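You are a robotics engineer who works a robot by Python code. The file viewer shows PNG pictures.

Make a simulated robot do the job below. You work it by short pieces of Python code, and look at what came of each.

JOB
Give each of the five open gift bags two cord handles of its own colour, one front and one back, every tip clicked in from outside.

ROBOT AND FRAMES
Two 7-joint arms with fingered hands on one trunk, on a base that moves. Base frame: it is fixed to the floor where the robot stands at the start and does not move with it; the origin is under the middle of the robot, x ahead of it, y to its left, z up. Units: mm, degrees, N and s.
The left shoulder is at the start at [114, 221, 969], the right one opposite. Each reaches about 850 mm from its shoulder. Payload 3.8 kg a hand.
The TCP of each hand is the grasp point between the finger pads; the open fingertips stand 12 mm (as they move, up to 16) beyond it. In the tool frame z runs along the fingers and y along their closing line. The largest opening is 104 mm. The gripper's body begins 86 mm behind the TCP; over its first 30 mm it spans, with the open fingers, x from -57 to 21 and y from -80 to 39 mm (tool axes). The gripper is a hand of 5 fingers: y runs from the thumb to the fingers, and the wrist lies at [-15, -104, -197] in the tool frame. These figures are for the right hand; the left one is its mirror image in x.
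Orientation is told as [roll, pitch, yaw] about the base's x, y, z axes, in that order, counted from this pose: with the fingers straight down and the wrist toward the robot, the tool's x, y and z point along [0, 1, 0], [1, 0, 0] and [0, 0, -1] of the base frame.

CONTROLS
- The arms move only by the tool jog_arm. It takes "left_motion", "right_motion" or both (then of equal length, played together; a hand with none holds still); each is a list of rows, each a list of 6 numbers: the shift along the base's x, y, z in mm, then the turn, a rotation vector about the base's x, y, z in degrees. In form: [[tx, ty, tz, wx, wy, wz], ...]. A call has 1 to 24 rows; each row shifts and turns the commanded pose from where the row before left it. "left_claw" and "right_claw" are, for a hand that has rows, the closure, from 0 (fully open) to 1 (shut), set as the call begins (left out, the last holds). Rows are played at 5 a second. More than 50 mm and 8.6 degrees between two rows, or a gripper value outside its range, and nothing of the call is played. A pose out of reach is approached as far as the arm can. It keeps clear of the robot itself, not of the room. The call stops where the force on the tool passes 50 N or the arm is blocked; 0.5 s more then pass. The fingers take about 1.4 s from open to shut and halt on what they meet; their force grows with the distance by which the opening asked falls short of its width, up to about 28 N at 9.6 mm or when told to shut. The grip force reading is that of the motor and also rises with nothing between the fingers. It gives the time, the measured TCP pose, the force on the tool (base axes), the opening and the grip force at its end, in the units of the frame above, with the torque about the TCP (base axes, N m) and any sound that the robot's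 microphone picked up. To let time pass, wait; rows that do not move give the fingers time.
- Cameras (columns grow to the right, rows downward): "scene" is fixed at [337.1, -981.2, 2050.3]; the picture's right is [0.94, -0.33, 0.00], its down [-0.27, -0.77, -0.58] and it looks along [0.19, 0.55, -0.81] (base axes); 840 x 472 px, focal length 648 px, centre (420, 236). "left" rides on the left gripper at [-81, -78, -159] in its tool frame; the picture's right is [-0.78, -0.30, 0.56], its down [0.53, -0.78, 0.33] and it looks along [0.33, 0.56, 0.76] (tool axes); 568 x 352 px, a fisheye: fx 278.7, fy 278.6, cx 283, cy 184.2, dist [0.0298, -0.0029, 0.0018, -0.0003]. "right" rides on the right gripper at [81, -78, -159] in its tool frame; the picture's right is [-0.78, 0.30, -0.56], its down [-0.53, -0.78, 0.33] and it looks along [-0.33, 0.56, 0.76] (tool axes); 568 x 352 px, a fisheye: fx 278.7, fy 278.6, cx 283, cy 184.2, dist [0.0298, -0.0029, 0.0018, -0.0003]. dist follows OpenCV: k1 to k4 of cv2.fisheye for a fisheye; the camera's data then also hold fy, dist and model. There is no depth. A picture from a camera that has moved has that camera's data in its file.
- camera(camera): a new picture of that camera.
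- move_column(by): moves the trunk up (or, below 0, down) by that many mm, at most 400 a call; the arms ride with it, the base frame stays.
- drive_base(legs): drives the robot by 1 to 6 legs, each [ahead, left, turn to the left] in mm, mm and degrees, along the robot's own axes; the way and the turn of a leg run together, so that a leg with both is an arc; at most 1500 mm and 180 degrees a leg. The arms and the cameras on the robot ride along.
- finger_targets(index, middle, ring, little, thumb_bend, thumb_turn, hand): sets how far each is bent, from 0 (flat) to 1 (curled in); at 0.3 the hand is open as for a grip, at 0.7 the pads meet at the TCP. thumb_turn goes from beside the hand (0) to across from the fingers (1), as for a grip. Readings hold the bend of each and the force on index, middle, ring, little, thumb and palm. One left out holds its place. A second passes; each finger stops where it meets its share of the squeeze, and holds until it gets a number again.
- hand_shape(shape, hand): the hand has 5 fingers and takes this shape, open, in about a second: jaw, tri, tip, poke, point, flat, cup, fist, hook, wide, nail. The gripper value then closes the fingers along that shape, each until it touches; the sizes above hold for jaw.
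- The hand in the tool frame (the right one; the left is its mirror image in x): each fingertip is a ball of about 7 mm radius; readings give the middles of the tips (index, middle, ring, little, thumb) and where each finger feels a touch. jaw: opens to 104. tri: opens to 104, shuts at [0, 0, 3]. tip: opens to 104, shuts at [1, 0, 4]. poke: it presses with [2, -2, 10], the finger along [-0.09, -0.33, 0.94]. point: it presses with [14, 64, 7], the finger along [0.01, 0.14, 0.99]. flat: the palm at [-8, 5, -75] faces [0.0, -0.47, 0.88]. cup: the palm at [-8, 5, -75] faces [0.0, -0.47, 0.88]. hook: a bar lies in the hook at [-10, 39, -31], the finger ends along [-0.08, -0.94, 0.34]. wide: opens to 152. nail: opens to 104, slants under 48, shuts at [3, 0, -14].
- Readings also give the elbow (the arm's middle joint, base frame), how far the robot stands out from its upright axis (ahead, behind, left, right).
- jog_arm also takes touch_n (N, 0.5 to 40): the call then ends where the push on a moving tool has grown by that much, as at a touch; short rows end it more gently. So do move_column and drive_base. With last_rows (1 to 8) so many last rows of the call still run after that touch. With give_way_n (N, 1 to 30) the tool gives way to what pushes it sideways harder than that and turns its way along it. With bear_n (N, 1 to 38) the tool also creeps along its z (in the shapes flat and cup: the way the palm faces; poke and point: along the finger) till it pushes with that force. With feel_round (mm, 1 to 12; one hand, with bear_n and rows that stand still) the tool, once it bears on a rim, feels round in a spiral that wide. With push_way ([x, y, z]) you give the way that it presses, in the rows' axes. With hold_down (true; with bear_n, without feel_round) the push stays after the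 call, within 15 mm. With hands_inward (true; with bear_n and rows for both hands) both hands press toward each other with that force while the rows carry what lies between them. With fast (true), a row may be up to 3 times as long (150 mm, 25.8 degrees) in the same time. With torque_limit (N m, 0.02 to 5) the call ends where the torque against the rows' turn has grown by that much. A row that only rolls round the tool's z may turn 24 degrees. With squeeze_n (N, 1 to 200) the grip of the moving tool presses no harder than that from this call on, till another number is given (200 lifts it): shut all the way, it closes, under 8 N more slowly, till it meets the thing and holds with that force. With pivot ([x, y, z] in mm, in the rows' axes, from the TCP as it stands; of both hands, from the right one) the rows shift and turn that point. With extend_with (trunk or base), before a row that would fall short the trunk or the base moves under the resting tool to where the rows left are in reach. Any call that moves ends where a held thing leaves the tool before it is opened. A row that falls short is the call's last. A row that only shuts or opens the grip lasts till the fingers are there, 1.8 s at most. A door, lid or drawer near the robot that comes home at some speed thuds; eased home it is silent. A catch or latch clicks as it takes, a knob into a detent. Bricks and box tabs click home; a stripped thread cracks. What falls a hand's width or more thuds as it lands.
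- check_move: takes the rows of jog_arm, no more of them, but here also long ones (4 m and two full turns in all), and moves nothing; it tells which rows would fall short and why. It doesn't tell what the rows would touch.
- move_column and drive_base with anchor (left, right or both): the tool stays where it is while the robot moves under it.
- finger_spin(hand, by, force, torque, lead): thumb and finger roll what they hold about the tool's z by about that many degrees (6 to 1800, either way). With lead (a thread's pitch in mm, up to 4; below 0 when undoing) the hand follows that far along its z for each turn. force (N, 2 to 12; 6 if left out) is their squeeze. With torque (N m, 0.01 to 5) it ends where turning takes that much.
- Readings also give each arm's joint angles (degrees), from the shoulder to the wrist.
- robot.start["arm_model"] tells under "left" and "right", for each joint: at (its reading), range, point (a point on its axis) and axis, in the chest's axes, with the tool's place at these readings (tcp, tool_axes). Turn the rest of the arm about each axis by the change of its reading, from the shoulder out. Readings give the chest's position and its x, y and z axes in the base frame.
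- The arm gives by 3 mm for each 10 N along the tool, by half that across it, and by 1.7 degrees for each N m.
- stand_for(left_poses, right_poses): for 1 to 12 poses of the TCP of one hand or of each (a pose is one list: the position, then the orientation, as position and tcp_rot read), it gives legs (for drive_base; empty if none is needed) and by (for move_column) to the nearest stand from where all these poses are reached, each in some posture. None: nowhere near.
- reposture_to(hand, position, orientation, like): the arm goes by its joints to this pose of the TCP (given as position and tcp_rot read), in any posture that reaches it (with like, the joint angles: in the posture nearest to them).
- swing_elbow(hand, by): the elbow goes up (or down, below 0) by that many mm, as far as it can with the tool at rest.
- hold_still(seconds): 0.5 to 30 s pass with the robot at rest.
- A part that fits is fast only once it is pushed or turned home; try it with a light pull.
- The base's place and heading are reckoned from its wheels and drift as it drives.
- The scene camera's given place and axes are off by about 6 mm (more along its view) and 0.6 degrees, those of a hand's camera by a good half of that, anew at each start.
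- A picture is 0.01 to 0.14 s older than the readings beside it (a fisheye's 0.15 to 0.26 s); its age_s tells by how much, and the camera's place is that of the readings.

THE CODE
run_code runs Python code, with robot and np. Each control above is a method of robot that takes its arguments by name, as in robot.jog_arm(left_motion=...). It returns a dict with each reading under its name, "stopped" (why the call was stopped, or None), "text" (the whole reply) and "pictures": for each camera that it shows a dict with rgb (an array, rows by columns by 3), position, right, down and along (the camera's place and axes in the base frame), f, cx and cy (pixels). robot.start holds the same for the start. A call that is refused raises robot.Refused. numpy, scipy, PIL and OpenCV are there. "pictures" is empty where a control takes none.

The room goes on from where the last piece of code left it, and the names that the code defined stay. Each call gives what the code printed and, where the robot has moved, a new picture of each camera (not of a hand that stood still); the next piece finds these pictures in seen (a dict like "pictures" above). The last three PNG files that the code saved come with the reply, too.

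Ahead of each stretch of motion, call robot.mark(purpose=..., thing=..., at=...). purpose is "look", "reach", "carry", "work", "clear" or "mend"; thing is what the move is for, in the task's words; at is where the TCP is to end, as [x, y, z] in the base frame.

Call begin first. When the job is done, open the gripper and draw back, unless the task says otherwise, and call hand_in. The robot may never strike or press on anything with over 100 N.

Request:
begin()

```text
The code runs in /workdir/runs/start0.
clock: 0.0
left_position: [488.7, 4.7, 1122.8]
left_tcp_rot: [0.1, 0.1, 0.1]
left_wrist_force: [-0.6, 0.4, -0.1]
left_ft_torque: [-0.04, 0.01, 0.0]
left_finger_gap: 103.7
left_grasp_force: 0.0
left_shape: jaw
left_bend: [0.3, 0.3, 0.3, 0.3, 0.3, 0.97]
left_finger forces: [0.0, 0.1, 0.0, 0.0, 0.1, 0.0]
left_fingertips: [[-5.9, 58.9, 3.0], [11.2, 59.2, 3.6], [27.1, 59.9, 0.8], [42.7, 57.5, -19.3], [0.2, -59.6, 1.6]]
left_joint angles: [142.2, 17.6, -62.5, 88.2, 82.4, -115.2, 67.5]
left_elbow: [354.0, 285.2, 1124.7]
right_position: [381.9, -353.5, 1106.9]
right_tcp_rot: [0.0, 0.0, 0.0]
right_wrist_force: [-1.0, 0.0, 0.9]
right_ft_torque: [-0.02, -0.01, 0.0]
right_finger_gap: 103.7
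right_grasp_force: 0.0
right_shape: jaw
right_bend: [0.3, 0.3, 0.3, 0.3, 0.3, 0.97]
right_finger forces: [0.0, 0.0, 0.0, 0.0, 0.0, 0.0]
right_fingertips: [[5.6, 58.1, 2.9], [-11.0, 58.7, 4.5], [-27.6, 59.6, 0.1], [-42.5, 56.7, -19.0], [-0.4, -58.7, 1.5]]
right_joint angles: [62.1, 119.4, 9.9, 111.0, 122.2, -91.1, 23.0]
right_elbow: [38.3, -473.3, 1101.3]
trunk travel left (down, up): [-75.0, 381.0]
robot x, y, heading: [-1.6, 1.9, -0.1]
stands out: [566.0, 316.0, 359.0, 550.0]
chest position: [76.7, -0.3, 982.6]
chest axes: [[0.9295, 0.0, -0.3689], [0.0, 1.0, 0.0001], [0.3689, -0.0001, 0.9295]]
at 0 s; pictures: scene, right, left
```

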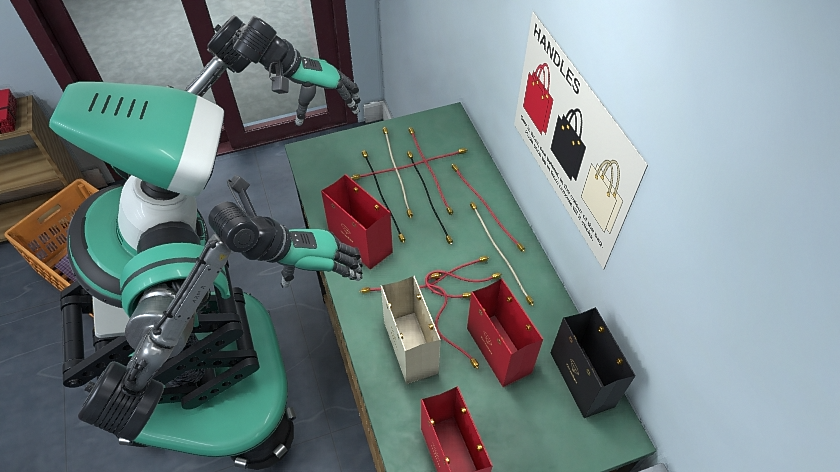

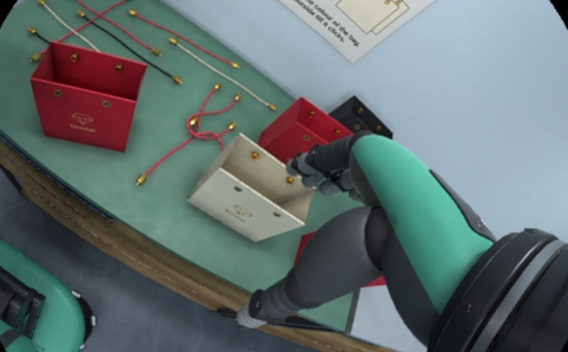

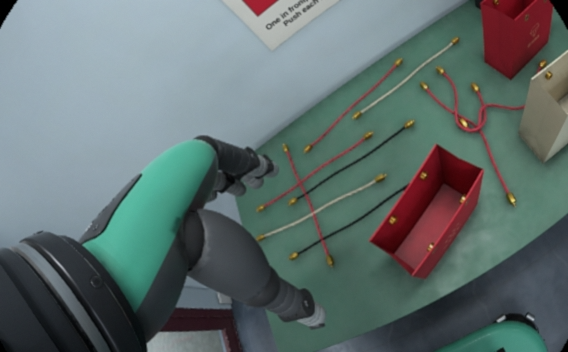

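```python
import cv2, json, os
from PIL import Image
S=robot.start
print([k for k in S.keys()])
for k,p in S['pictures'].items():
    print(k,{a:(b if a!='rgb' else b.shape) for a,b in p.items()})
print(S['arm_model'])
print(S['text'])
def save(img,name,scale=1,box=None):
    im=Image.fromarray(np.asarray(img))
    if box: im=im.crop(box)
    if scale!=1: im=im.resize((int(im.width*scale),int(im.height*scale)),Image.LANCZOS)
    im.save(name)
save(S['pictures']['scene']['rgb'],'a.png',4,(280,80,660,472))
save(S['pictures']['right']['rgb'],'b.png',3)
save(S['pictures']['left']['rgb'],'c.png',3)
print(os.getcwd())
```

```text
['stopped', 'text', 'clock', 'left_position', 'left_tcp_rot', 'left_wrist_force', 'left_ft_torque', 'left_finger_gap', 'left_grasp_force', 'left_shape', 'left_bend', 'left_finger forces', 'left_fingertips', 'left_joint angles', 'left_elbow', 'right_position', 'right_tcp_rot', 'right_wrist_force', 'right_ft_torque', 'right_finger_gap', 'right_grasp_force', 'right_shape', 'right_bend', 'right_finger forces', 'right_fingertips', 'right_joint angles', 'right_elbow', 'trunk travel left (down, up)', 'robot x, y, heading', 'stands out', 'chest position', 'chest axes', 'pictures', 'arm_model']
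scene {'position': array([ 337.1, -981.2, 2050.3]), 'right': array([ 0.9423, -0.3349,  0.    ]), 'down': array([-0.2723, -0.7662, -0.5821]), 'along': array([ 0.1949,  0.5485, -0.8131]), 'f': 648.4, 'cx': 420.0, 'cy': 236.0, 'age_s': 0.034, 'rgb': (472, 840, 3)}
right {'position': array([ 302.8, -270.9, 1267.7]), 'right': array([ 0.2962, -0.7767,  0.5559]), 'down': array([-0.7773, -0.5342, -0.3324]), 'along': array([ 0.5552, -0.3336, -0.7619]), 'f': 278.7, 'cx': 283.0, 'cy': 184.2, 'fy': 278.6, 'dist': array([ 0.0298, -0.0029,  0.0018, -0.0003]), 'model': 'fisheye', 'age_s': 0.244, 'rgb': (352, 568, 3)}
left {'position': array([ 412.8,  -77.1, 1282.3]), 'right': array([-0.2967, -0.7762, -0.5564]), 'down': array([-0.7769,  0.535 , -0.3321]), 'along': array([ 0.5554,  0.3337, -0.7617]), 'f': 278.7, 'cx': 283.0, 'cy': 184.2, 'fy': 278.6, 'dist': array([ 0.0298, -0.0029,  0.0018, -0.0003]), 'model': 'fisheye', 'age_s': 0.22, 'rgb': (352, 568, 3)}
{'left': {'at': [142.24, 17.56, -62.52, 88.23, 82.42, -115.17, 67.49], 'range': [[-66.0, 170.0], [-23.0, 147.0], [-147.0, 147.0], [2.0, 144.0], [-164.0, 164.0], [-115.0, 115.0], [-172.0, 172.0]], 'point': [[39.6, 152.2, 0.2], [39.6, 221.2, 0.1], [90.8, 247.6, 66.2], [204.1, 284.3, 234.9], [202.4, 206.2, 311.0], [161.6, 19.7, 426.4], [208.6, 19.7, 397.8]], 'axis': [[0.0, -1.0, 0.0001], [-0.7907, 0.0001, 0.6122], [-0.5837, -0.3017, -0.7539], [0.7867, -0.4399, -0.433], [0.1829, 0.8361, -0.5172], [-0.4807, -0.3828, -0.7889], [-0.854, 0.0, 0.5203]], 'slides': [False, False, False, False, False, False, False], 'tcp': [331.4, 4.7, 281.6], 'tool_axes': [[0.0, 1.0, -0.0001], [0.9295, 0.0, 0.3689], [0.3689, -0.0001, -0.9295]]}, 'right': {'at': [62.07, 119.42, 9.89, 111.01, 122.17, -91.06, 23.04], 'range': [[-66.0, 170.0], [-23.0, 147.0], [-147.0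, 147.0], [2.0, 144.0], [-164.0, 164.0], [-115.0, 115.0], [-172.0, 172.0]], 'point': [[39.6, -152.0, 0.2], [39.6, -221.0, 0.2], [1.6, -297.3, 20.3], [-77.4, -472.9, 95.2], [-37.3, -455.0, 195.0], [65.9, -367.7, 372.4], [112.8, -367.8, 343.8]], 'axis': [[0.0, -1.0, 0.0001], [-0.4681, -0.0001, -0.8837], [-0.4341, -0.871, 0.23], [-0.8386, 0.484, 0.2499], [0.4628, 0.3911, 0.7955], [0.2034, -0.9203, 0.3342], [0.8541, -0.0001, -0.5201]], 'slides': [False, False, False, False, False, False, False], 'tcp': [235.7, -352.8, 227.6], 'tool_axes': [[0.0002, 1.0, 0.0002], [0.9294, -0.0003, 0.3691], [0.3691, 0.0001, -0.9294]]}}
clock: 0.0
left_position: [488.7, 4.7, 1122.8]
left_tcp_rot: [0.1, 0.1, 0.1]
left_wrist_force: [-0.6, 0.4, -0.1]
left_ft_torque: [-0.04, 0.01, 0.0]
left_finger_gap: 103.7
left_grasp_force: 0.0
left_shape: jaw
left_bend: [0.3, 0.3, 0.3, 0.3, 0.3, 0.97]
left_finger forces: [0.0, 0.1, 0.0, 0.0, 0.1, 0.0]
left_fingertips: [[-5.9, 58.9, 3.0], [11.2, 59.2, 3.6], [27.1, 59.9, 0.8], [42.7, 57.5, -19.3], [0.2, -59.6, 1.6]]
left_joint angles: [142.2, 17.6, -62.5, 88.2, 82.4, -115.2, 67.5]
left_elbow: [354.0, 285.2, 1124.7]
right_position: [381.9, -353.5, 1106.9]
right_tcp_rot: [0.0, 0.0, 0.0]
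right_wrist_force: [-1.0, 0.0, 0.9]
right_ft_torque: [-0.02, -0.01, 0.0]
right_finger_gap: 103.7
right_grasp_force: 0.0
right_shape: jaw
right_bend: [0.3, 0.3, 0.3, 0.3, 0.3, 0.97]
right_finger forces: [0.0, 0.0, 0.0, 0.0, 0.0, 0.0]
right_fingertips: [[5.6, 58.1, 2.9], [-11.0, 58.7, 4.5], [-27.6, 59.6, 0.1], [-42.5, 56.7, -19.0], [-0.4, -58.7, 1.5]]
right_joint angles: [62.1, 119.4, 9.9, 111.0, 122.2, -91.1, 23.0]
right_elbow: [38.3, -473.3, 1101.3]
trunk travel left (down, up): [-75.0, 381.0]
robot x, y, heading: [-1.6, 1.9, -0.1]
stands out: [566.0, 316.0, 359.0, 550.0]
chest position: [76.7, -0.3, 982.6]
chest axes: [[0.9295, 0.0, -0.3689], [0.0, 1.0, 0.0001], [0.3689, -0.0001, 0.9295]]
/workdir/runs/start0
at 0 s; pictures: a.png, b.png, c.png
```

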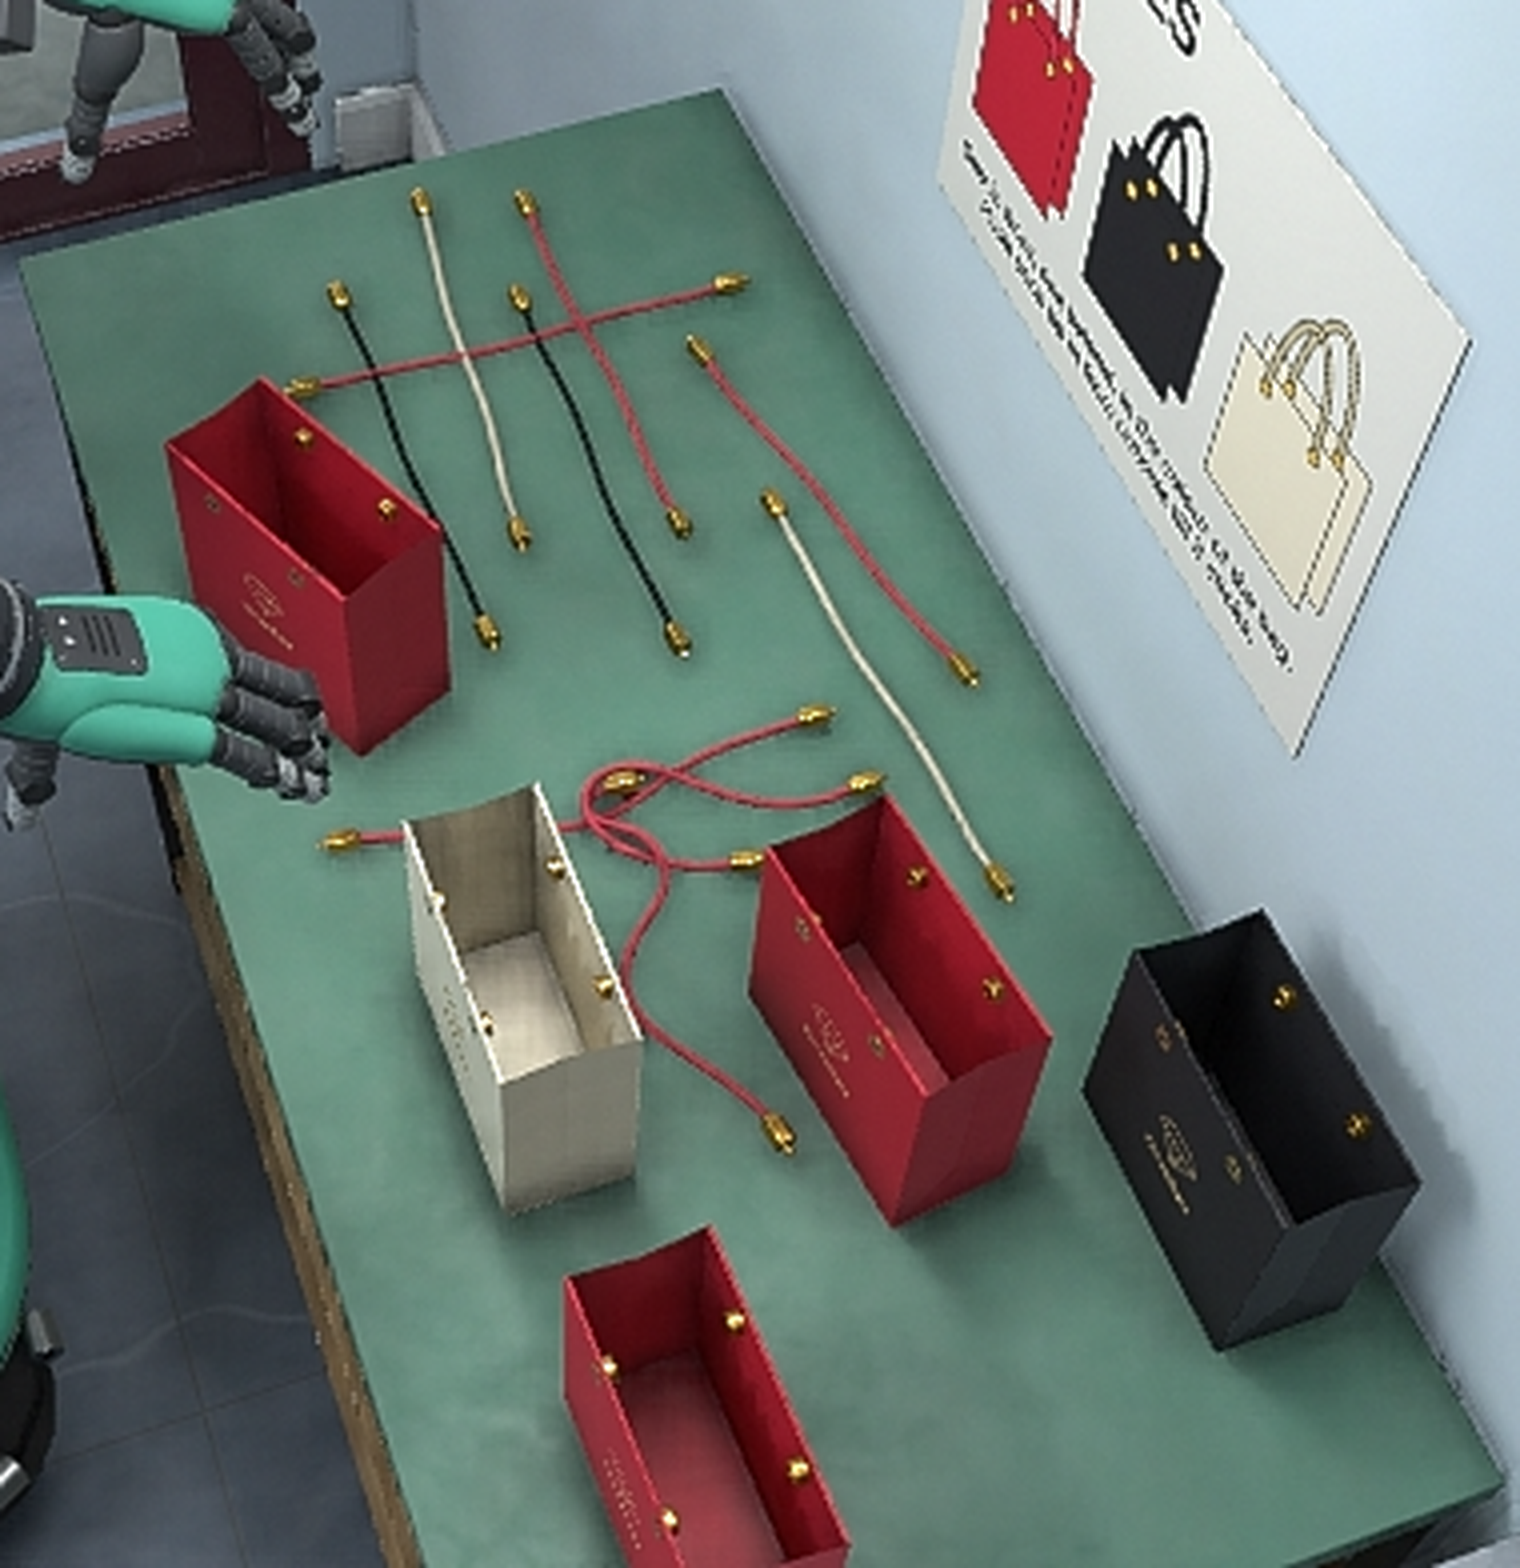

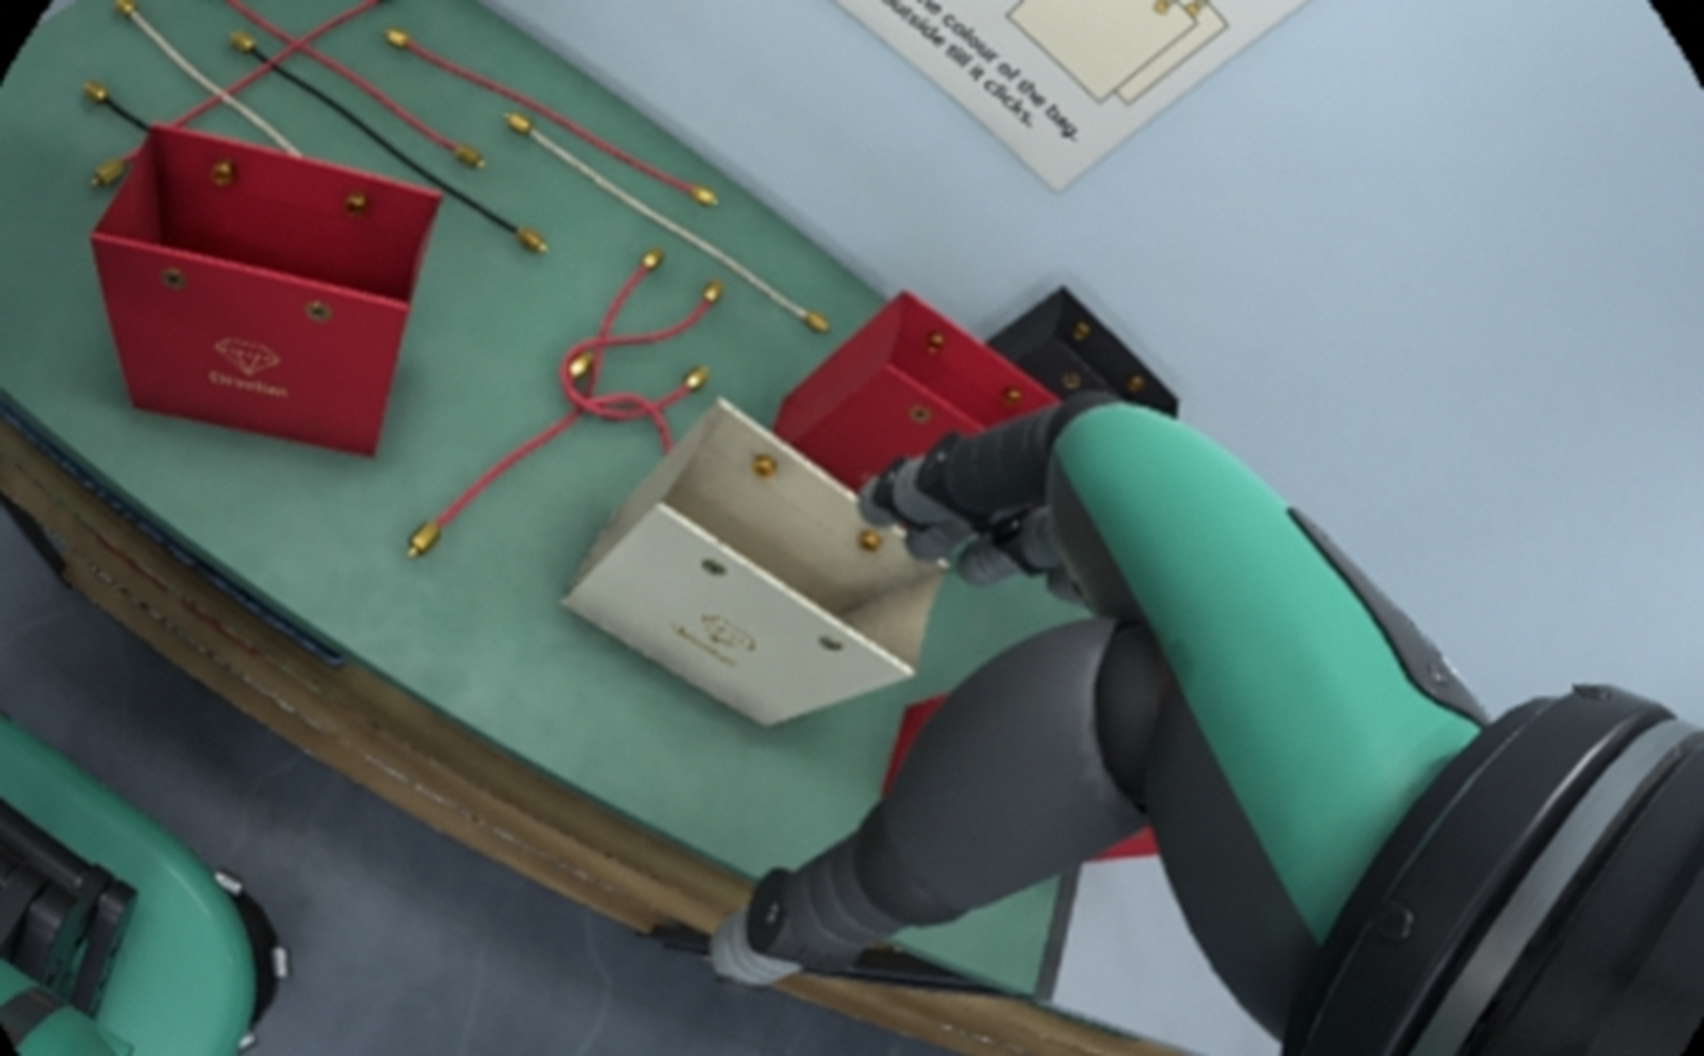

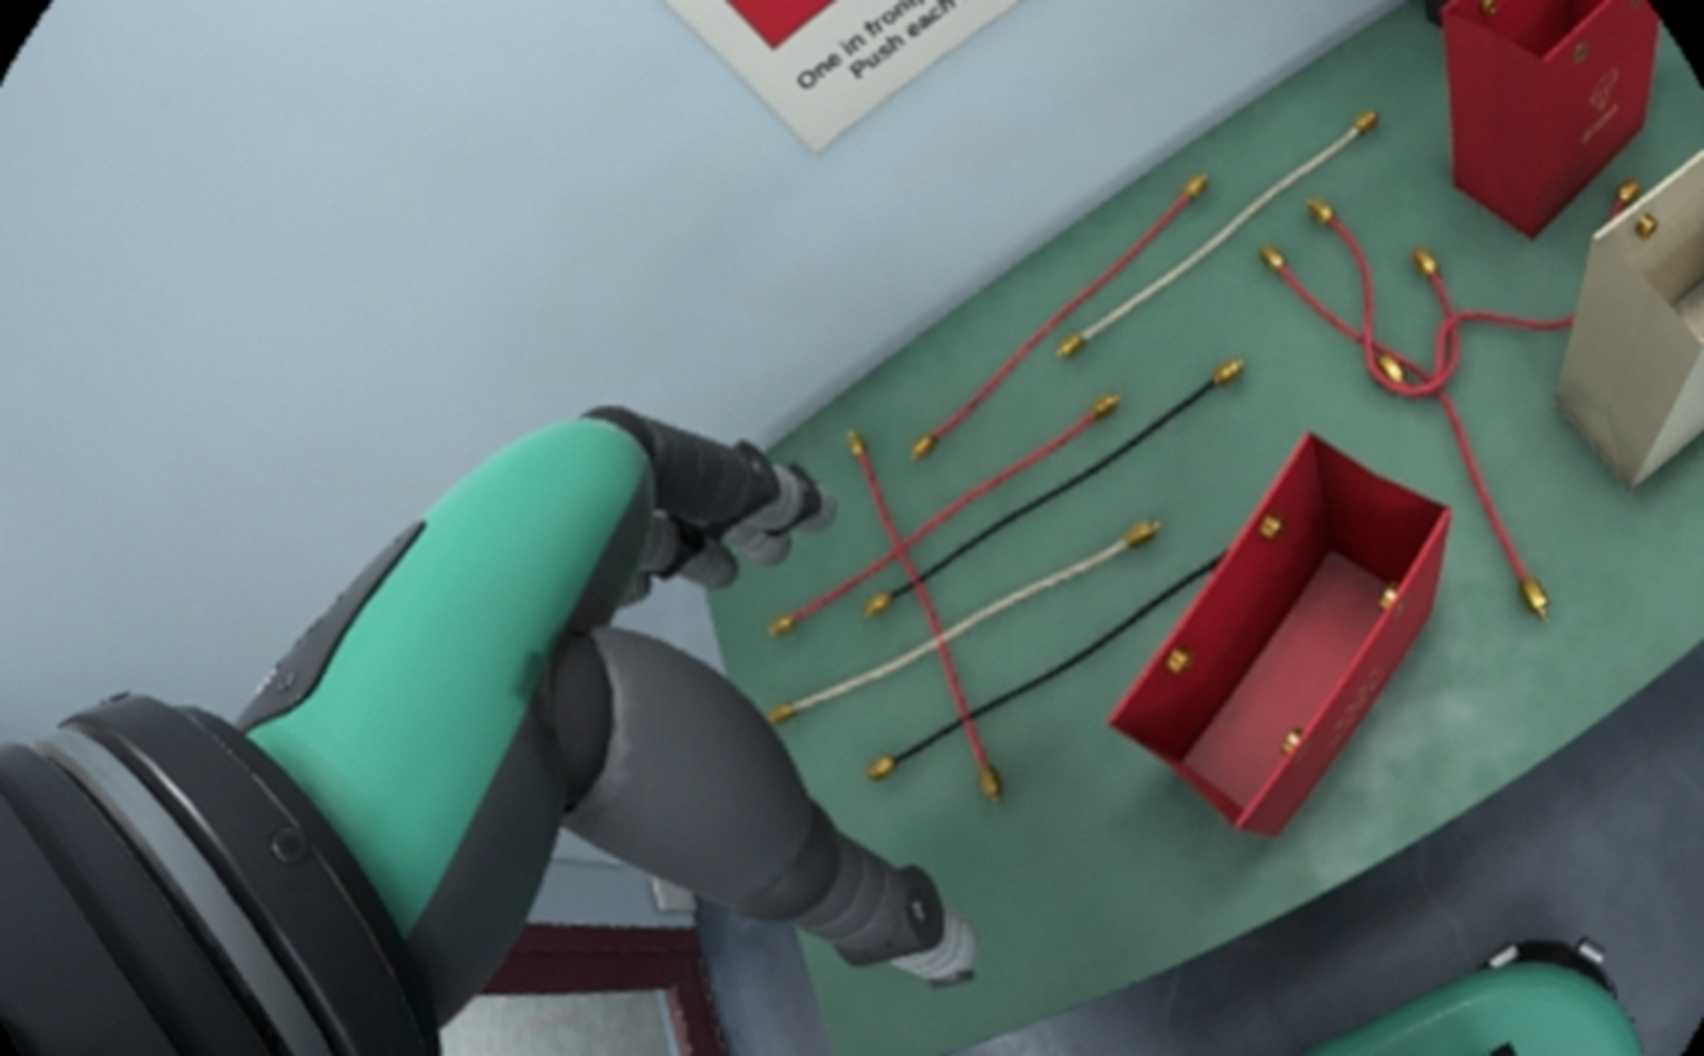

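```python
def cam_axes(c): return np.array([c['right'],c['down'],c['along']],float)
def ray(c,u,v):
    if c.get('model')=='fisheye':
        x=(u-c['cx'])/c['f']; y=(v-c['cy'])/c['fy']
        rd=np.hypot(x,y); th=rd; k=c['dist']
        for i in range(20):
            t2=th*th
            f=th*(1+k[0]*t2+k[1]*t2**2+k[2]*t2**3+k[3]*t2**4)-rd
            df=1+3*k[0]*t2+5*k[1]*t2**2+7*k[2]*t2**3+9*k[3]*t2**4
            th-=f/df
        s=np.sin(th)/max(rd,1e-9)
        d=np.array([x*s,y*s,np.cos(th)])
    else:
        d=np.array([(u-c['cx'])/c['f'],(v-c['cy'])/c['f'],1.]); d/=np.linalg.norm(d)
    d=cam_axes(c).T@d
    return d/np.linalg.norm(d)
def proj(c,P):
    P=np.asarray(P,float); q=(P-np.asarray(c['position']))@cam_axes(c).T
    if c.get('model')=='fisheye':
        r=np.hypot(q[...,0],q[...,1]); th=np.arctan2(r,q[...,2]); k=c['dist']; t2=th*th
        td=th*(1+k[0]*t2+k[1]*t2**2+k[2]*t2**3+k[3]*t2**4); s=td/np.maximum(r,1e-9)
        return np.stack([c['cx']+c['f']*s*q[...,0],c['cy']+c['fy']*s*q[...,1]],-1)
    return np.stack([c['cx']+c['f']*q[...,0]/q[...,2],c['cy']+c['f']*q[...,1]/q[...,2]],-1)
def onz(c,u,v,z):
    d=ray(c,u,v); p=np.asarray(c['position']); return p+d*(z-p[2])/d[2]
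def tri(obs):
    A=np.zeros((3,3)); b=np.zeros(3)
    for c,(u,v) in obs:
        d=ray(c,u,v); M=np.eye(3)-np.outer(d,d); A+=M; b+=M@np.asarray(c['position'])
    P=np.linalg.solve(A,b)
    return P,[np.round(proj(c,P)-np.array(uv),1).tolist() for c,uv in obs]
def avgpic(name,n=8):
    acc=None
    for i in range(n):
        p=robot.camera(camera=name)['pictures'][name]
        acc=p['rgb'].astype(float) if acc is None else acc+p['rgb']
    p=dict(p); p['rgb']=np.clip(acc/n+.5,0,255).astype(np.uint8); return p
def plane_view(c,o,ex,ey,w,h,res,interp=cv2.INTER_CUBIC):
    gx,gy=np.meshgrid(np.arange(int(w/res))*res,np.arange(int(h/res))*res)
    P=np.asarray(o,float)+gx[...,None]*np.asarray(ex,float)+gy[...,None]*np.asarray(ey,float)
    uv=proj(c,P).astype(np.float32)
    return cv2.remap(c['rgb'],uv[...,0],uv[...,1],interp)
P0={k:avgpic(k,10) for k in ['scene','left','right']}
sc=P0['scene']
src=np.float32([[533,10],[647,165],[604,269],[514,126]])
dst=np.float32([[0,0],[1200,0],[1200,850],[0,850]])
Hm=cv2.getPerspectiveTransform(src,dst)
save(cv2.warpPerspective(sc['rgb'],Hm,(1200,850),flags=cv2.INTER_LANCZOS4),'a.png')
save(sc['rgb'],'b.png',2)
print(robot.camera(camera='scene')['text'])
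```

```text
taken
at 0 s; pictures: a.png, b.png
```

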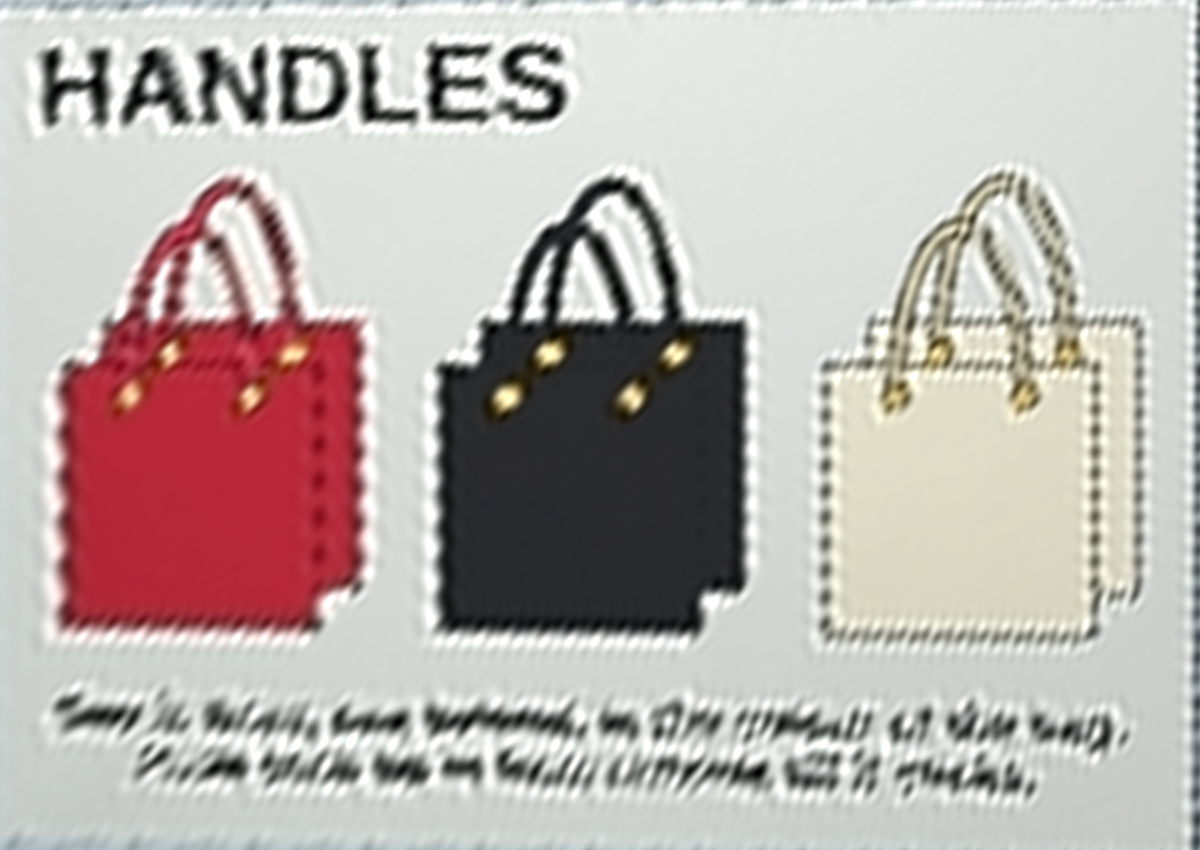

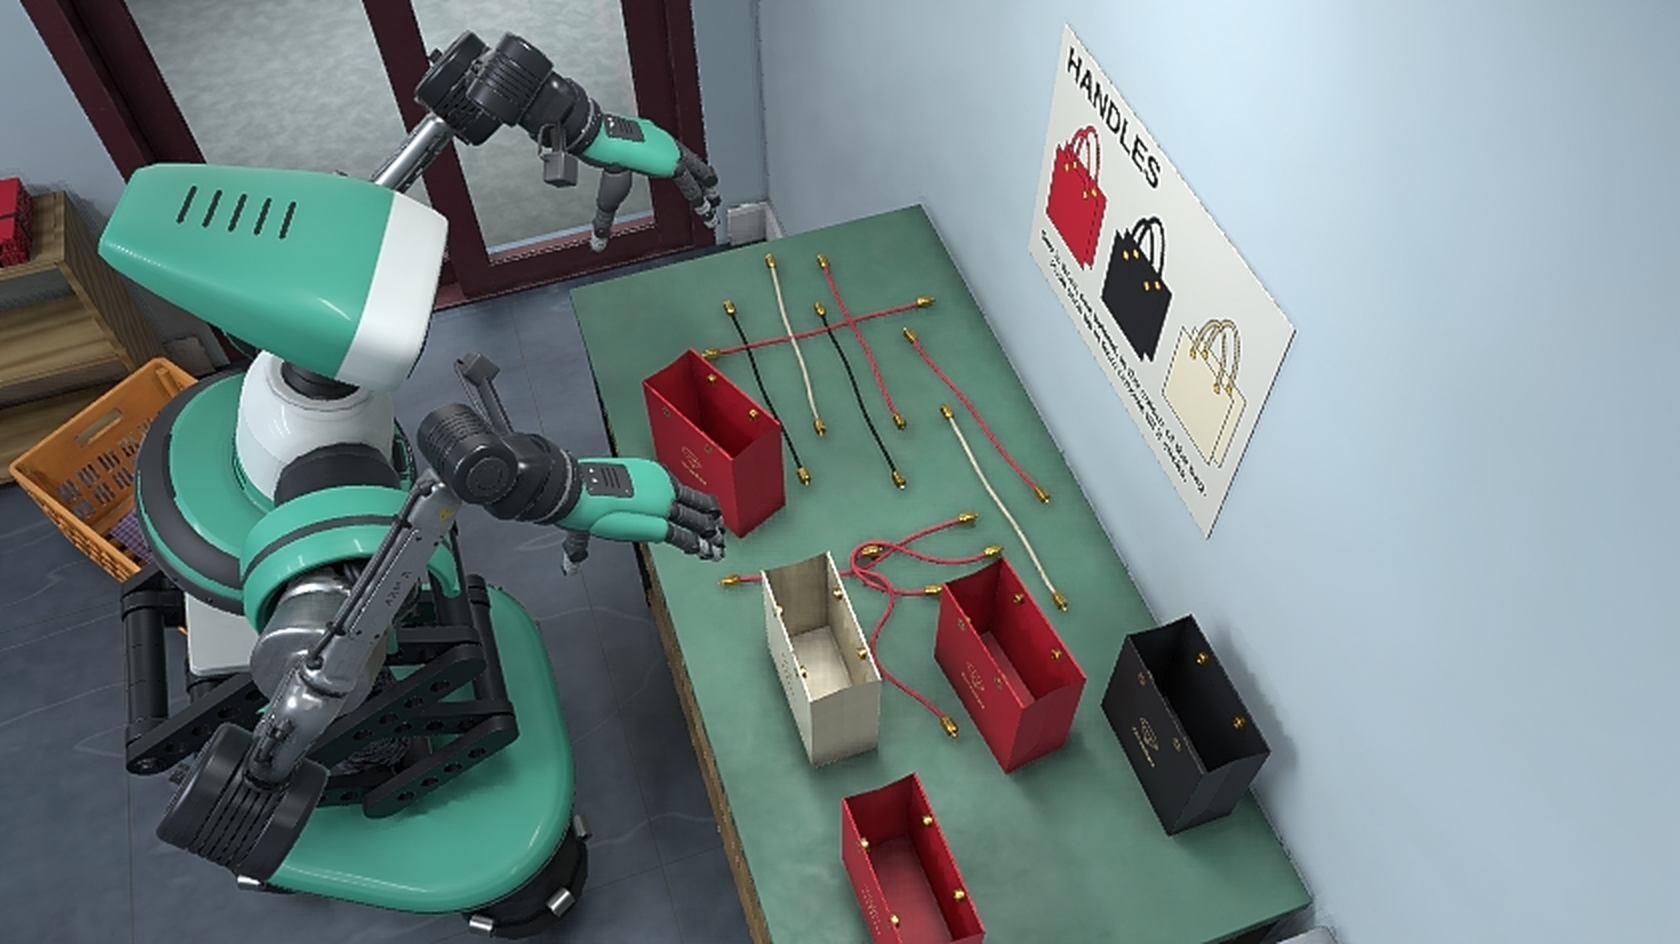

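```python
def s4(X,Y): return (280+X/4-0.5,80+Y/4-0.5)
def h3(X,Y): return (X/3-0.5,Y/3-0.5)
L0,R0=P0['left'],P0['right']
pts={
'blk1_a':((339,296),(880,767),(95,93)),
'blk2_a':((519,297),(879,603),(241,42)),
'blk2_b':((677,637),(1228,372),(531,239)),
'red2_b':((680,522),(1105,405),(468,156)),
'red3_a':((697,349),(924,445),(397,38)),
'red3_b':((962,668),(1196,186),(705,195)),
'crm2_a':((773,502),(1071,347),(518,123)),
'crm2_b':((1000,880),(1366,123),(817,321)),
'red1_a':((303,386),(990,781),(107,172)),
'red4_a':((341,840),(1534,596),(425,538)),
'red4_b':((815,715),(1272,256),(652,258)),
'red5_b':((866,782),(1321,210),(713,292)),
'red6_b':((746,860),(1426,262),(696,378)),
'red6_a':((622,781),(1391,368),(580,365)),
'A_top_bl':((262,377),(1108,722),(153,124)),
'A_top_br':((441,526),(1311,432),(442,195)),
'A_top_fr':((345,597),(1450,509),(408,304)),
'A_top_fl':((166,443),(1275,836),(92,236)),
'A_bot_fr':((360,755),None,(375,457)),
'A_eye_bl':((304,437),(1178,660),(223,172)),
'A_eye_br':((387,508),(1270,526),(356,203)),
'A_eye_fl':((212,503),None,(173,278)),
'A_eye_fr':((296,575),None,(318,311)),
'B_top_bl':((538,783),(1595,238),(721,399)),
'B_top_fl':((403,821),None,(660,505)),
'B_top_fr':((503,1083),None,(913,673)),
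'B_bot_fr':((510,1215),None,(768,726)),
'B_eye_bl':((555,867),(1646,224),(764,465)),
'B_eye_br':((603,986),None,(869,541)),
'C_top_bl':((884,795),(1445,10),(904,291)),
'C_top_fl':((766,847),(1545,62),(888,366)),
'C_eye_fl':((803,928),(1581,51),(919,412)),
'C_eye_bl':((918,877),None,(935,341)),
'C_eye_br':((993,989),None,(1012,395)),
'D_top_bl':((1262,909),None,(1063,287)),
'D_top_br':((1420,1182),None,(1179,401)),
'D_eye_bl':((1285,996),None,(1081,330)),
'D_eye_br':((1358,1125),None,(1135,383)),
'D_eye_fl':((1165,1038),None,(1071,381)),
}
OBS={}
for k,(a,b,c) in pts.items():
    obs=[(sc,s4(*a))]
    if b: obs.append((L0,h3(*b)))
    if c: obs.append((R0,h3(*c)))
    OBS[k]=obs
    P,e=tri(obs); print(k,P.round(1),e)
```

```text
blk1_a [590.1 158.1 817.1] [[0.4, -4.1], [2.3, 2.2], [2.1, 2.1]]
blk2_a [698.  117.7 817.1] [[-0.1, -3.8], [1.6, 1.6], [2.1, 2.2]]
blk2_b [ 703.6 -162.7  805.9] [[1.4, -3.9], [1.3, 1.9], [1.3, 2.8]]
red2_b [734.8 -83.  807.7] [[0.8, -4.0], [1.3, 2.1], [1.8, 2.7]]
red3_a [791.9  39.5 814.4] [[0.3, -3.9], [1.7, 1.3], [1.4, 2.1]]
red3_b [ 852.3 -239.7  807. ] [[1.3, -4.0], [1.4, 1.5], [1.0, 2.2]]
crm2_a [793.8 -87.5 807.3] [[0.7, -3.9], [1.3, 1.5], [1.4, 2.5]]
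crm2_b [ 814.1 -376.2  802.6] [[1.7, -3.7], [1.0, 1.6], [0.9, 2.3]]
red1_a [548.4  93.9 813.6] [[1.0, -3.9], [1.9, 2.4], [2.0, 2.7]]
red4_a [ 478.6 -229.6  799.9] [[2.6, -3.0], [0.5, 3.1], [1.7, 3.5]]
red4_b [ 759.5 -240.3  804.8] [[1.5, -4.0], [1.3, 2.3], [1.6, 2.4]]
red5_b [ 769.2 -292.8  803.9] [[1.6, -3.7], [1.3, 2.2], [1.3, 2.2]]
red6_b [ 686.9 -317.8  804.3] [[2.2, -3.9], [1.3, 2.3], [1.2, 2.8]]
red6_a [ 639.3 -246.5  804.5] [[2.0, -3.6], [1.2, 2.8], [1.7, 2.7]]
A_top_bl [504.7 -14.8 954.6] [[1.1, -3.9], [2.6, 2.6], [1.8, 3.7]]
A_top_br [ 566.6 -149.   952.3] [[1.2, -3.4], [1.6, 2.0], [1.2, 3.5]]
A_top_fr [ 505.5 -176.   950.4] [[1.7, -3.4], [1.3, 2.4], [1.4, 4.4]]
A_top_fl [436.9 -52.8 964.8] [[-0.6, -3.3], [-0.3, -0.5], [2.5, 5.2]]
A_bot_fr [ 504.  -173.8  791.9] [[1.6, -2.7], [-0.1, 4.0]]
A_eye_bl [518.3 -49.7 935. ] [[1.5, -3.6], [2.4, 2.8], [1.4, 3.3]]
A_eye_br [ 547.4 -113.2  934.5] [[1.6, -3.6], [2.3, 2.8], [1.3, 3.3]]
A_eye_fl [454.5 -80.8 938.9] [[0.4, -3.4], [1.6, 5.5]]
A_eye_fr [ 485.5 -140.7  933. ] [[0.8, -3.0], [0.7, 5.0]]
B_top_bl [ 564.  -319.3  948.6] [[2.1, -3.2], [1.3, 2.1], [0.8, 3.5]]
B_top_fl [ 492.4 -318.4  947.5] [[1.7, -2.6], [-0.3, 4.7]]
B_top_fr [ 493.6 -469.6  944. ] [[2.0, -2.1], [-0.4, 3.5]]
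B_bot_fr [ 494.  -470.4  788.6] [[1.7, -1.6], [-0.4, 2.4]]
B_eye_bl [ 559.9 -358.8  931.6] [[2.5, -3.3], [1.4, 3.1], [1.4, 3.1]]
B_eye_br [ 558.1 -428.9  928.2] [[1.7, -2.5], [-0.3, 3.6]]
C_top_bl [ 724.5 -383.4  950.2] [[1.9, -3.9], [1.8, 2.2], [1.0, 2.4]]
C_top_fl [ 657.8 -392.4  949.4] [[2.2, -3.4], [1.8, 1.8], [0.4, 2.5]]
C_eye_fl [ 662.8 -431.4  931.7] [[2.2, -3.7], [1.3, 2.5], [1.3, 2.7]]
C_eye_bl [ 726.1 -423.6  929.8] [[1.2, -3.0], [0.0, 3.2]]
C_eye_br [ 735.  -493.1  929.6] [[1.4, -3.0], [-0.1, 3.0]]
D_top_bl [ 870.1 -504.6  945.9] [[0.9, -2.7], [0.0, 2.2]]
D_top_br [ 870.3 -655.   944.7] [[1.2, -2.7], [-0.1, 2.0]]
D_eye_bl [ 865.9 -543.7  929.4] [[1.1, -2.9], [-0.0, 2.4]]
D_eye_br [ 866.3 -614.6  927.8] [[1.3, -3.0], [-0.1, 2.3]]
D_eye_fl [ 801.6 -544.2  927.6] [[1.2, -2.8], [-0.1, 2.4]]
at 0 s; pictures: none, as the robot has not moved
```

```python
def crop(c,u,v,r=16,s=10):
    M=np.float32([[s,0,-(u-r)*s],[0,s,-(v-r)*s]])
    return cv2.warpAffine(c['rgb'],M,(2*r*s,2*r*s),flags=cv2.INTER_CUBIC)
def grid(ims,n):
    h=max(i.shape[0] for i in ims); w=max(i.shape[1] for i in ims)
    rows=(len(ims)+n-1)//n
    G=np.zeros((rows*h,n*w,3),np.uint8)
    for k,i in enumerate(ims):
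        G[(k//n)*h:(k//n)*h+i.shape[0],(k%n)*w:(k%n)*w+i.shape[1]]=i
    return G
ims=[crop(R0,*h3(425,538)),crop(L0,*h3(1534,596)),crop(L0,*h3(990,781)),crop(L0,*h3(1140,534)),
     crop(R0,*h3(318,311)),crop(R0,*h3(764,465)),crop(L0,*h3(1178,660)),crop(L0,*h3(1292,741)),
     crop(R0,*h3(713,567)),crop(sc,*s4(778,1132)),crop(sc,*s4(670,1520)),crop(sc,*s4(797,1470))]
save(grid(ims,4),'a.png')
ims=[crop(R0,*h3(610,370),r=36,s=7),crop(L0,*h3(1410,340),r=36,s=7),crop(sc,*s4(650,820),r=36,s=7)]
save(grid(ims,3),'b.png')
ims=[crop(R0,*h3(290,70),r=50,s=5),crop(L0,*h3(930,630),r=50,s=5),crop(sc,*s4(480,350),r=50,s=5)]
save(grid(ims,3),'c.png')
```

```text
at 0 s; pictures: a.png, b.png, c.png
```

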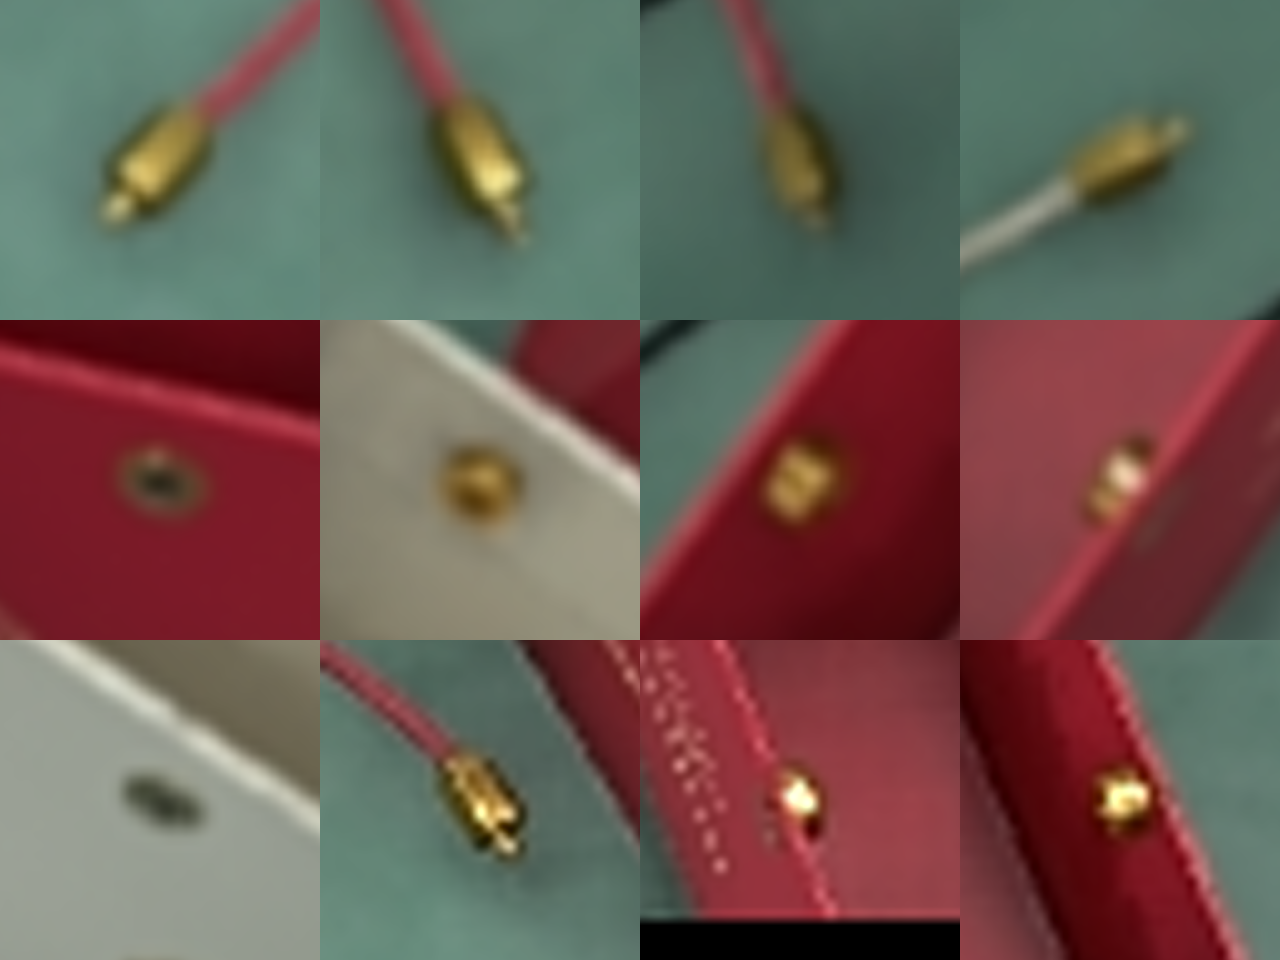

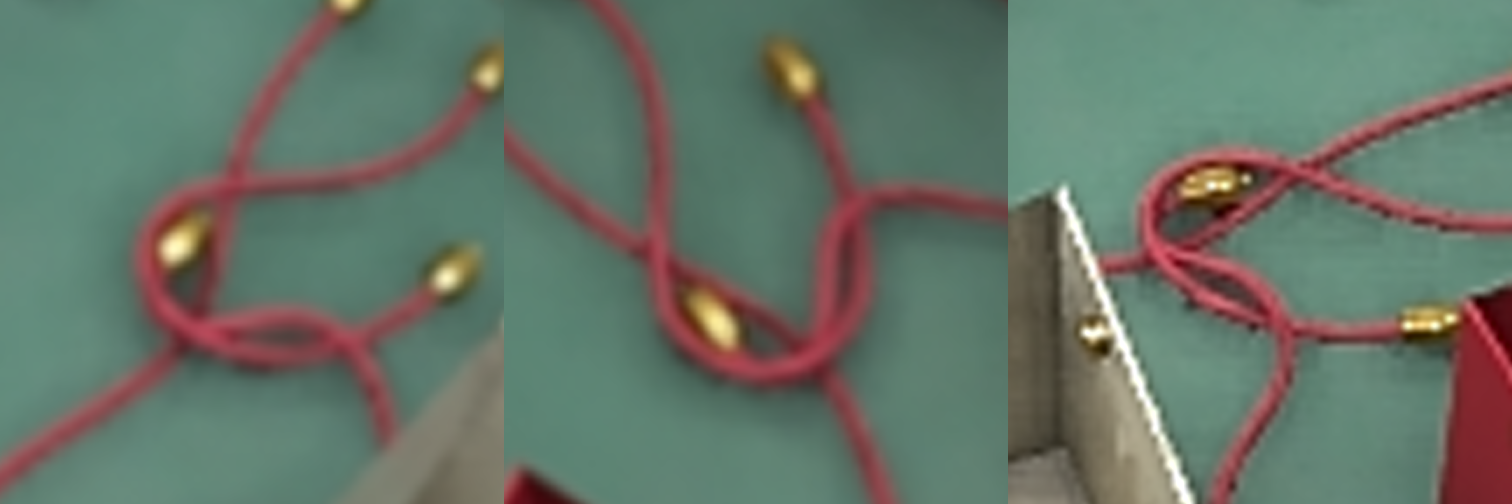

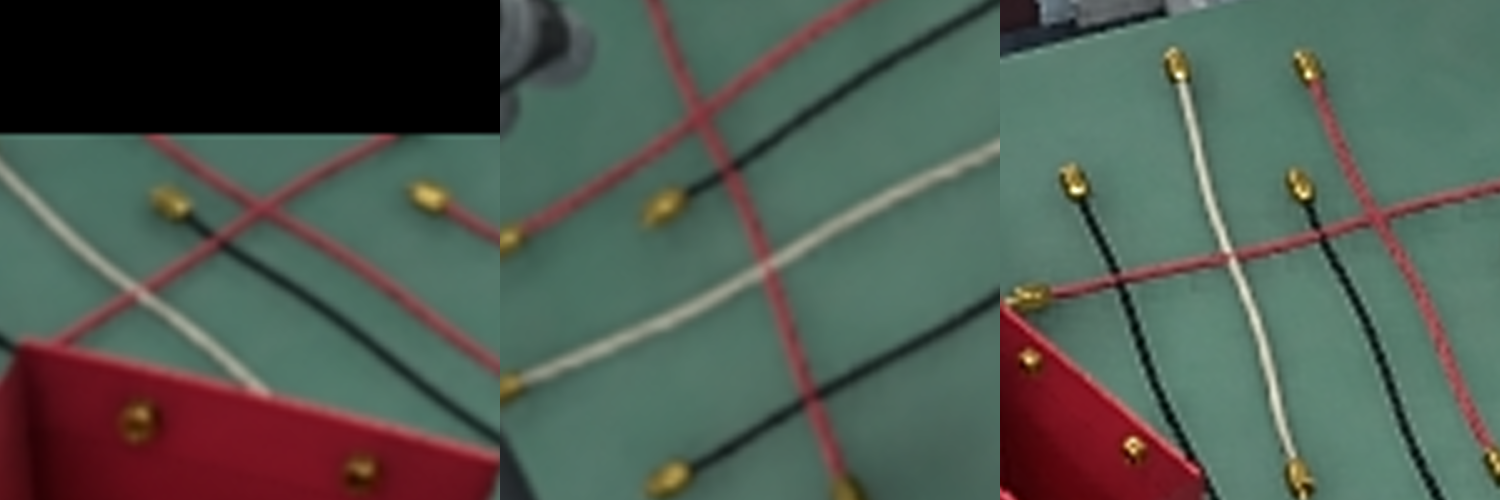

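```python
from scipy.spatial.transform import Rotation as Rot
from scipy.optimize import least_squares
def adj(c,d):
    c2=dict(c); Rm=Rot.from_rotvec(np.radians(d[3:6])).as_matrix()
    A=cam_axes(c)
    # d in camera axes
    A2=Rm.T@A
    c2['right'],c2['down'],c2['along']=A2
    c2['position']=np.asarray(c['position'])+A.T@d[:3]
    return c2
keys=[k for k in OBS if k not in('A_top_fl',)]
tipk=[k for k in keys if k[:3] in('blk','red','crm') and k!='red6_a']
topk=[k for k in keys if '_top_' in k]; eyek=[k for k in keys if '_eye_' in k]
X0=np.array([tri(OBS[k])[0] for k in keys])
camid={id(sc):0,id(L0):1,id(R0):2}
def res(x):
    cams=[adj(c,x[6*i:6*i+6]) for i,c in enumerate([sc,L0,R0])]
    X=x[21:].reshape(-1,3); r=[]
    for k,P in zip(keys,X):
        for c,uv in OBS[k]:
            r+=list((proj(cams[camid[id(c)]],P)-uv)/0.5)
        if k in tipk: r.append((P[2]-x[18])/0.7)
        if k in topk: r.append((P[2]-x[19])/0.7)
        if k in eyek: r.append((P[2]-x[20])/0.7)
    r+=list(x[0:3]/np.array([5,5,9]))+list(x[3:6]/0.6)
    for i in (1,2): r+=list(x[6*i:6*i+3]/3.)+list(x[6*i+3:6*i+6]/0.4)
    return np.array(r)
x0=np.concatenate([np.zeros(18),[805,950,932],X0.ravel()])
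o=least_squares(res,x0,loss='soft_l1')
print(o.x[:21].round(2),np.sqrt(np.mean(o.fun**2)))
for k,P in zip(keys,o.x[21:].reshape(-1,3)): print(k,P.round(1))
DC={'scene':o.x[0:6].copy(),'left':o.x[6:12].copy(),'right':o.x[12:18].copy()}
def topview(c,z,x0=350,x1=960,y0=380,y1=-800,res=1.0,gridstep=100):
    im=plane_view(c,[x1,y0,z],[0,-1,0],[-1,0,0],y0-y1,x1-x0,res).copy()
    if gridstep:
        for x in range(int(np.ceil(x0/gridstep))*gridstep,int(x1),gridstep):
            v=int((x1-x)/res); cv2.line(im,(0,v),(im.shape[1],v),(255,255,255),1); cv2.putText(im,str(x),(2,v-3),0,0.45,(255,255,0),1)
        for y in range(int(np.ceil(y1/gridstep))*gridstep,int(y0),gridstep):
            u=int((y0-y)/res); cv2.line(im,(u,0),(u,im.shape[0]),(255,255,255),1); cv2.putText(im,str(y),(u+2,12),0,0.45,(255,255,0),1)
    return im
save(topview(adj(sc,DC['scene']),o.x[18]-6,res=0.8),'a.png')
```

```text
[ 4.5000e-01 -1.5500e+00 -4.0000e-02  3.3000e-01  2.3000e-01 -5.0000e-02
 -7.6000e-01 -3.5000e-01 -1.5900e+00 -2.4000e-01  3.0000e-02  1.0000e-01
 -8.9000e-01  8.1000e-01  1.8000e+00 -1.1000e-01  5.5000e-01 -1.3000e-01
  8.0577e+02  9.5183e+02  9.3440e+02] 0.3947149016809039
blk1_a [598.4 168.2 805.7]
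blk2_a [708.4 126.5 805.8]
blk2_b [ 707.3 -162.3  805.8]
red2_b [740.1 -81.8 805.7]
red3_a [802.3  45.  805.9]
red3_b [ 857.3 -239.4  805.9]
crm2_a [799.2 -86.3 805.6]
crm2_b [ 816.2 -376.4  805.6]
red1_a [554.4  99.9 805.8]
red4_a [ 480.4 -229.7  805.8]
red4_b [ 762.9 -240.4  805.7]
red5_b [ 772.  -292.8  805.7]
red6_b [ 689.5 -317.9  806. ]
red6_a [ 641.5 -246.5  806.9]
A_top_bl [508.8 -12.  951.8]
A_top_br [ 569.7 -148.4  952. ]
A_top_fr [ 507.7 -175.7  952. ]
A_bot_fr [ 506.8 -177.1  802.1]
A_eye_bl [521.8 -48.3 934.2]
A_eye_br [ 550.8 -112.4  934.3]
A_eye_fl [461.2 -76.2 934.4]
A_eye_fr [ 490.2 -140.2  934.4]
B_top_bl [ 565.5 -318.8  951.7]
B_top_fl [ 495.8 -318.4  952.1]
B_top_fr [ 495.7 -468.4  951.5]
B_bot_fr [ 496.4 -469.8  799.6]
B_eye_bl [ 561.6 -358.1  934.5]
B_eye_br [ 560.6 -428.4  934.3]
C_top_bl [ 727.1 -383.4  951.9]
C_top_fl [ 659.7 -392.   951.8]
C_eye_fl [ 664.5 -430.9  934.4]
C_eye_bl [ 729.3 -423.8  934.4]
C_eye_br [ 737.8 -493.1  934.5]
D_top_bl [ 872.9 -505.   951.7]
D_top_br [ 871.9 -654.9  951.8]
D_eye_bl [ 868.8 -544.   934.6]
D_eye_br [ 868.1 -614.8  934.4]
D_eye_fl [ 803.7 -544.4  934.3]
at 0 s; pictures: a.png
```

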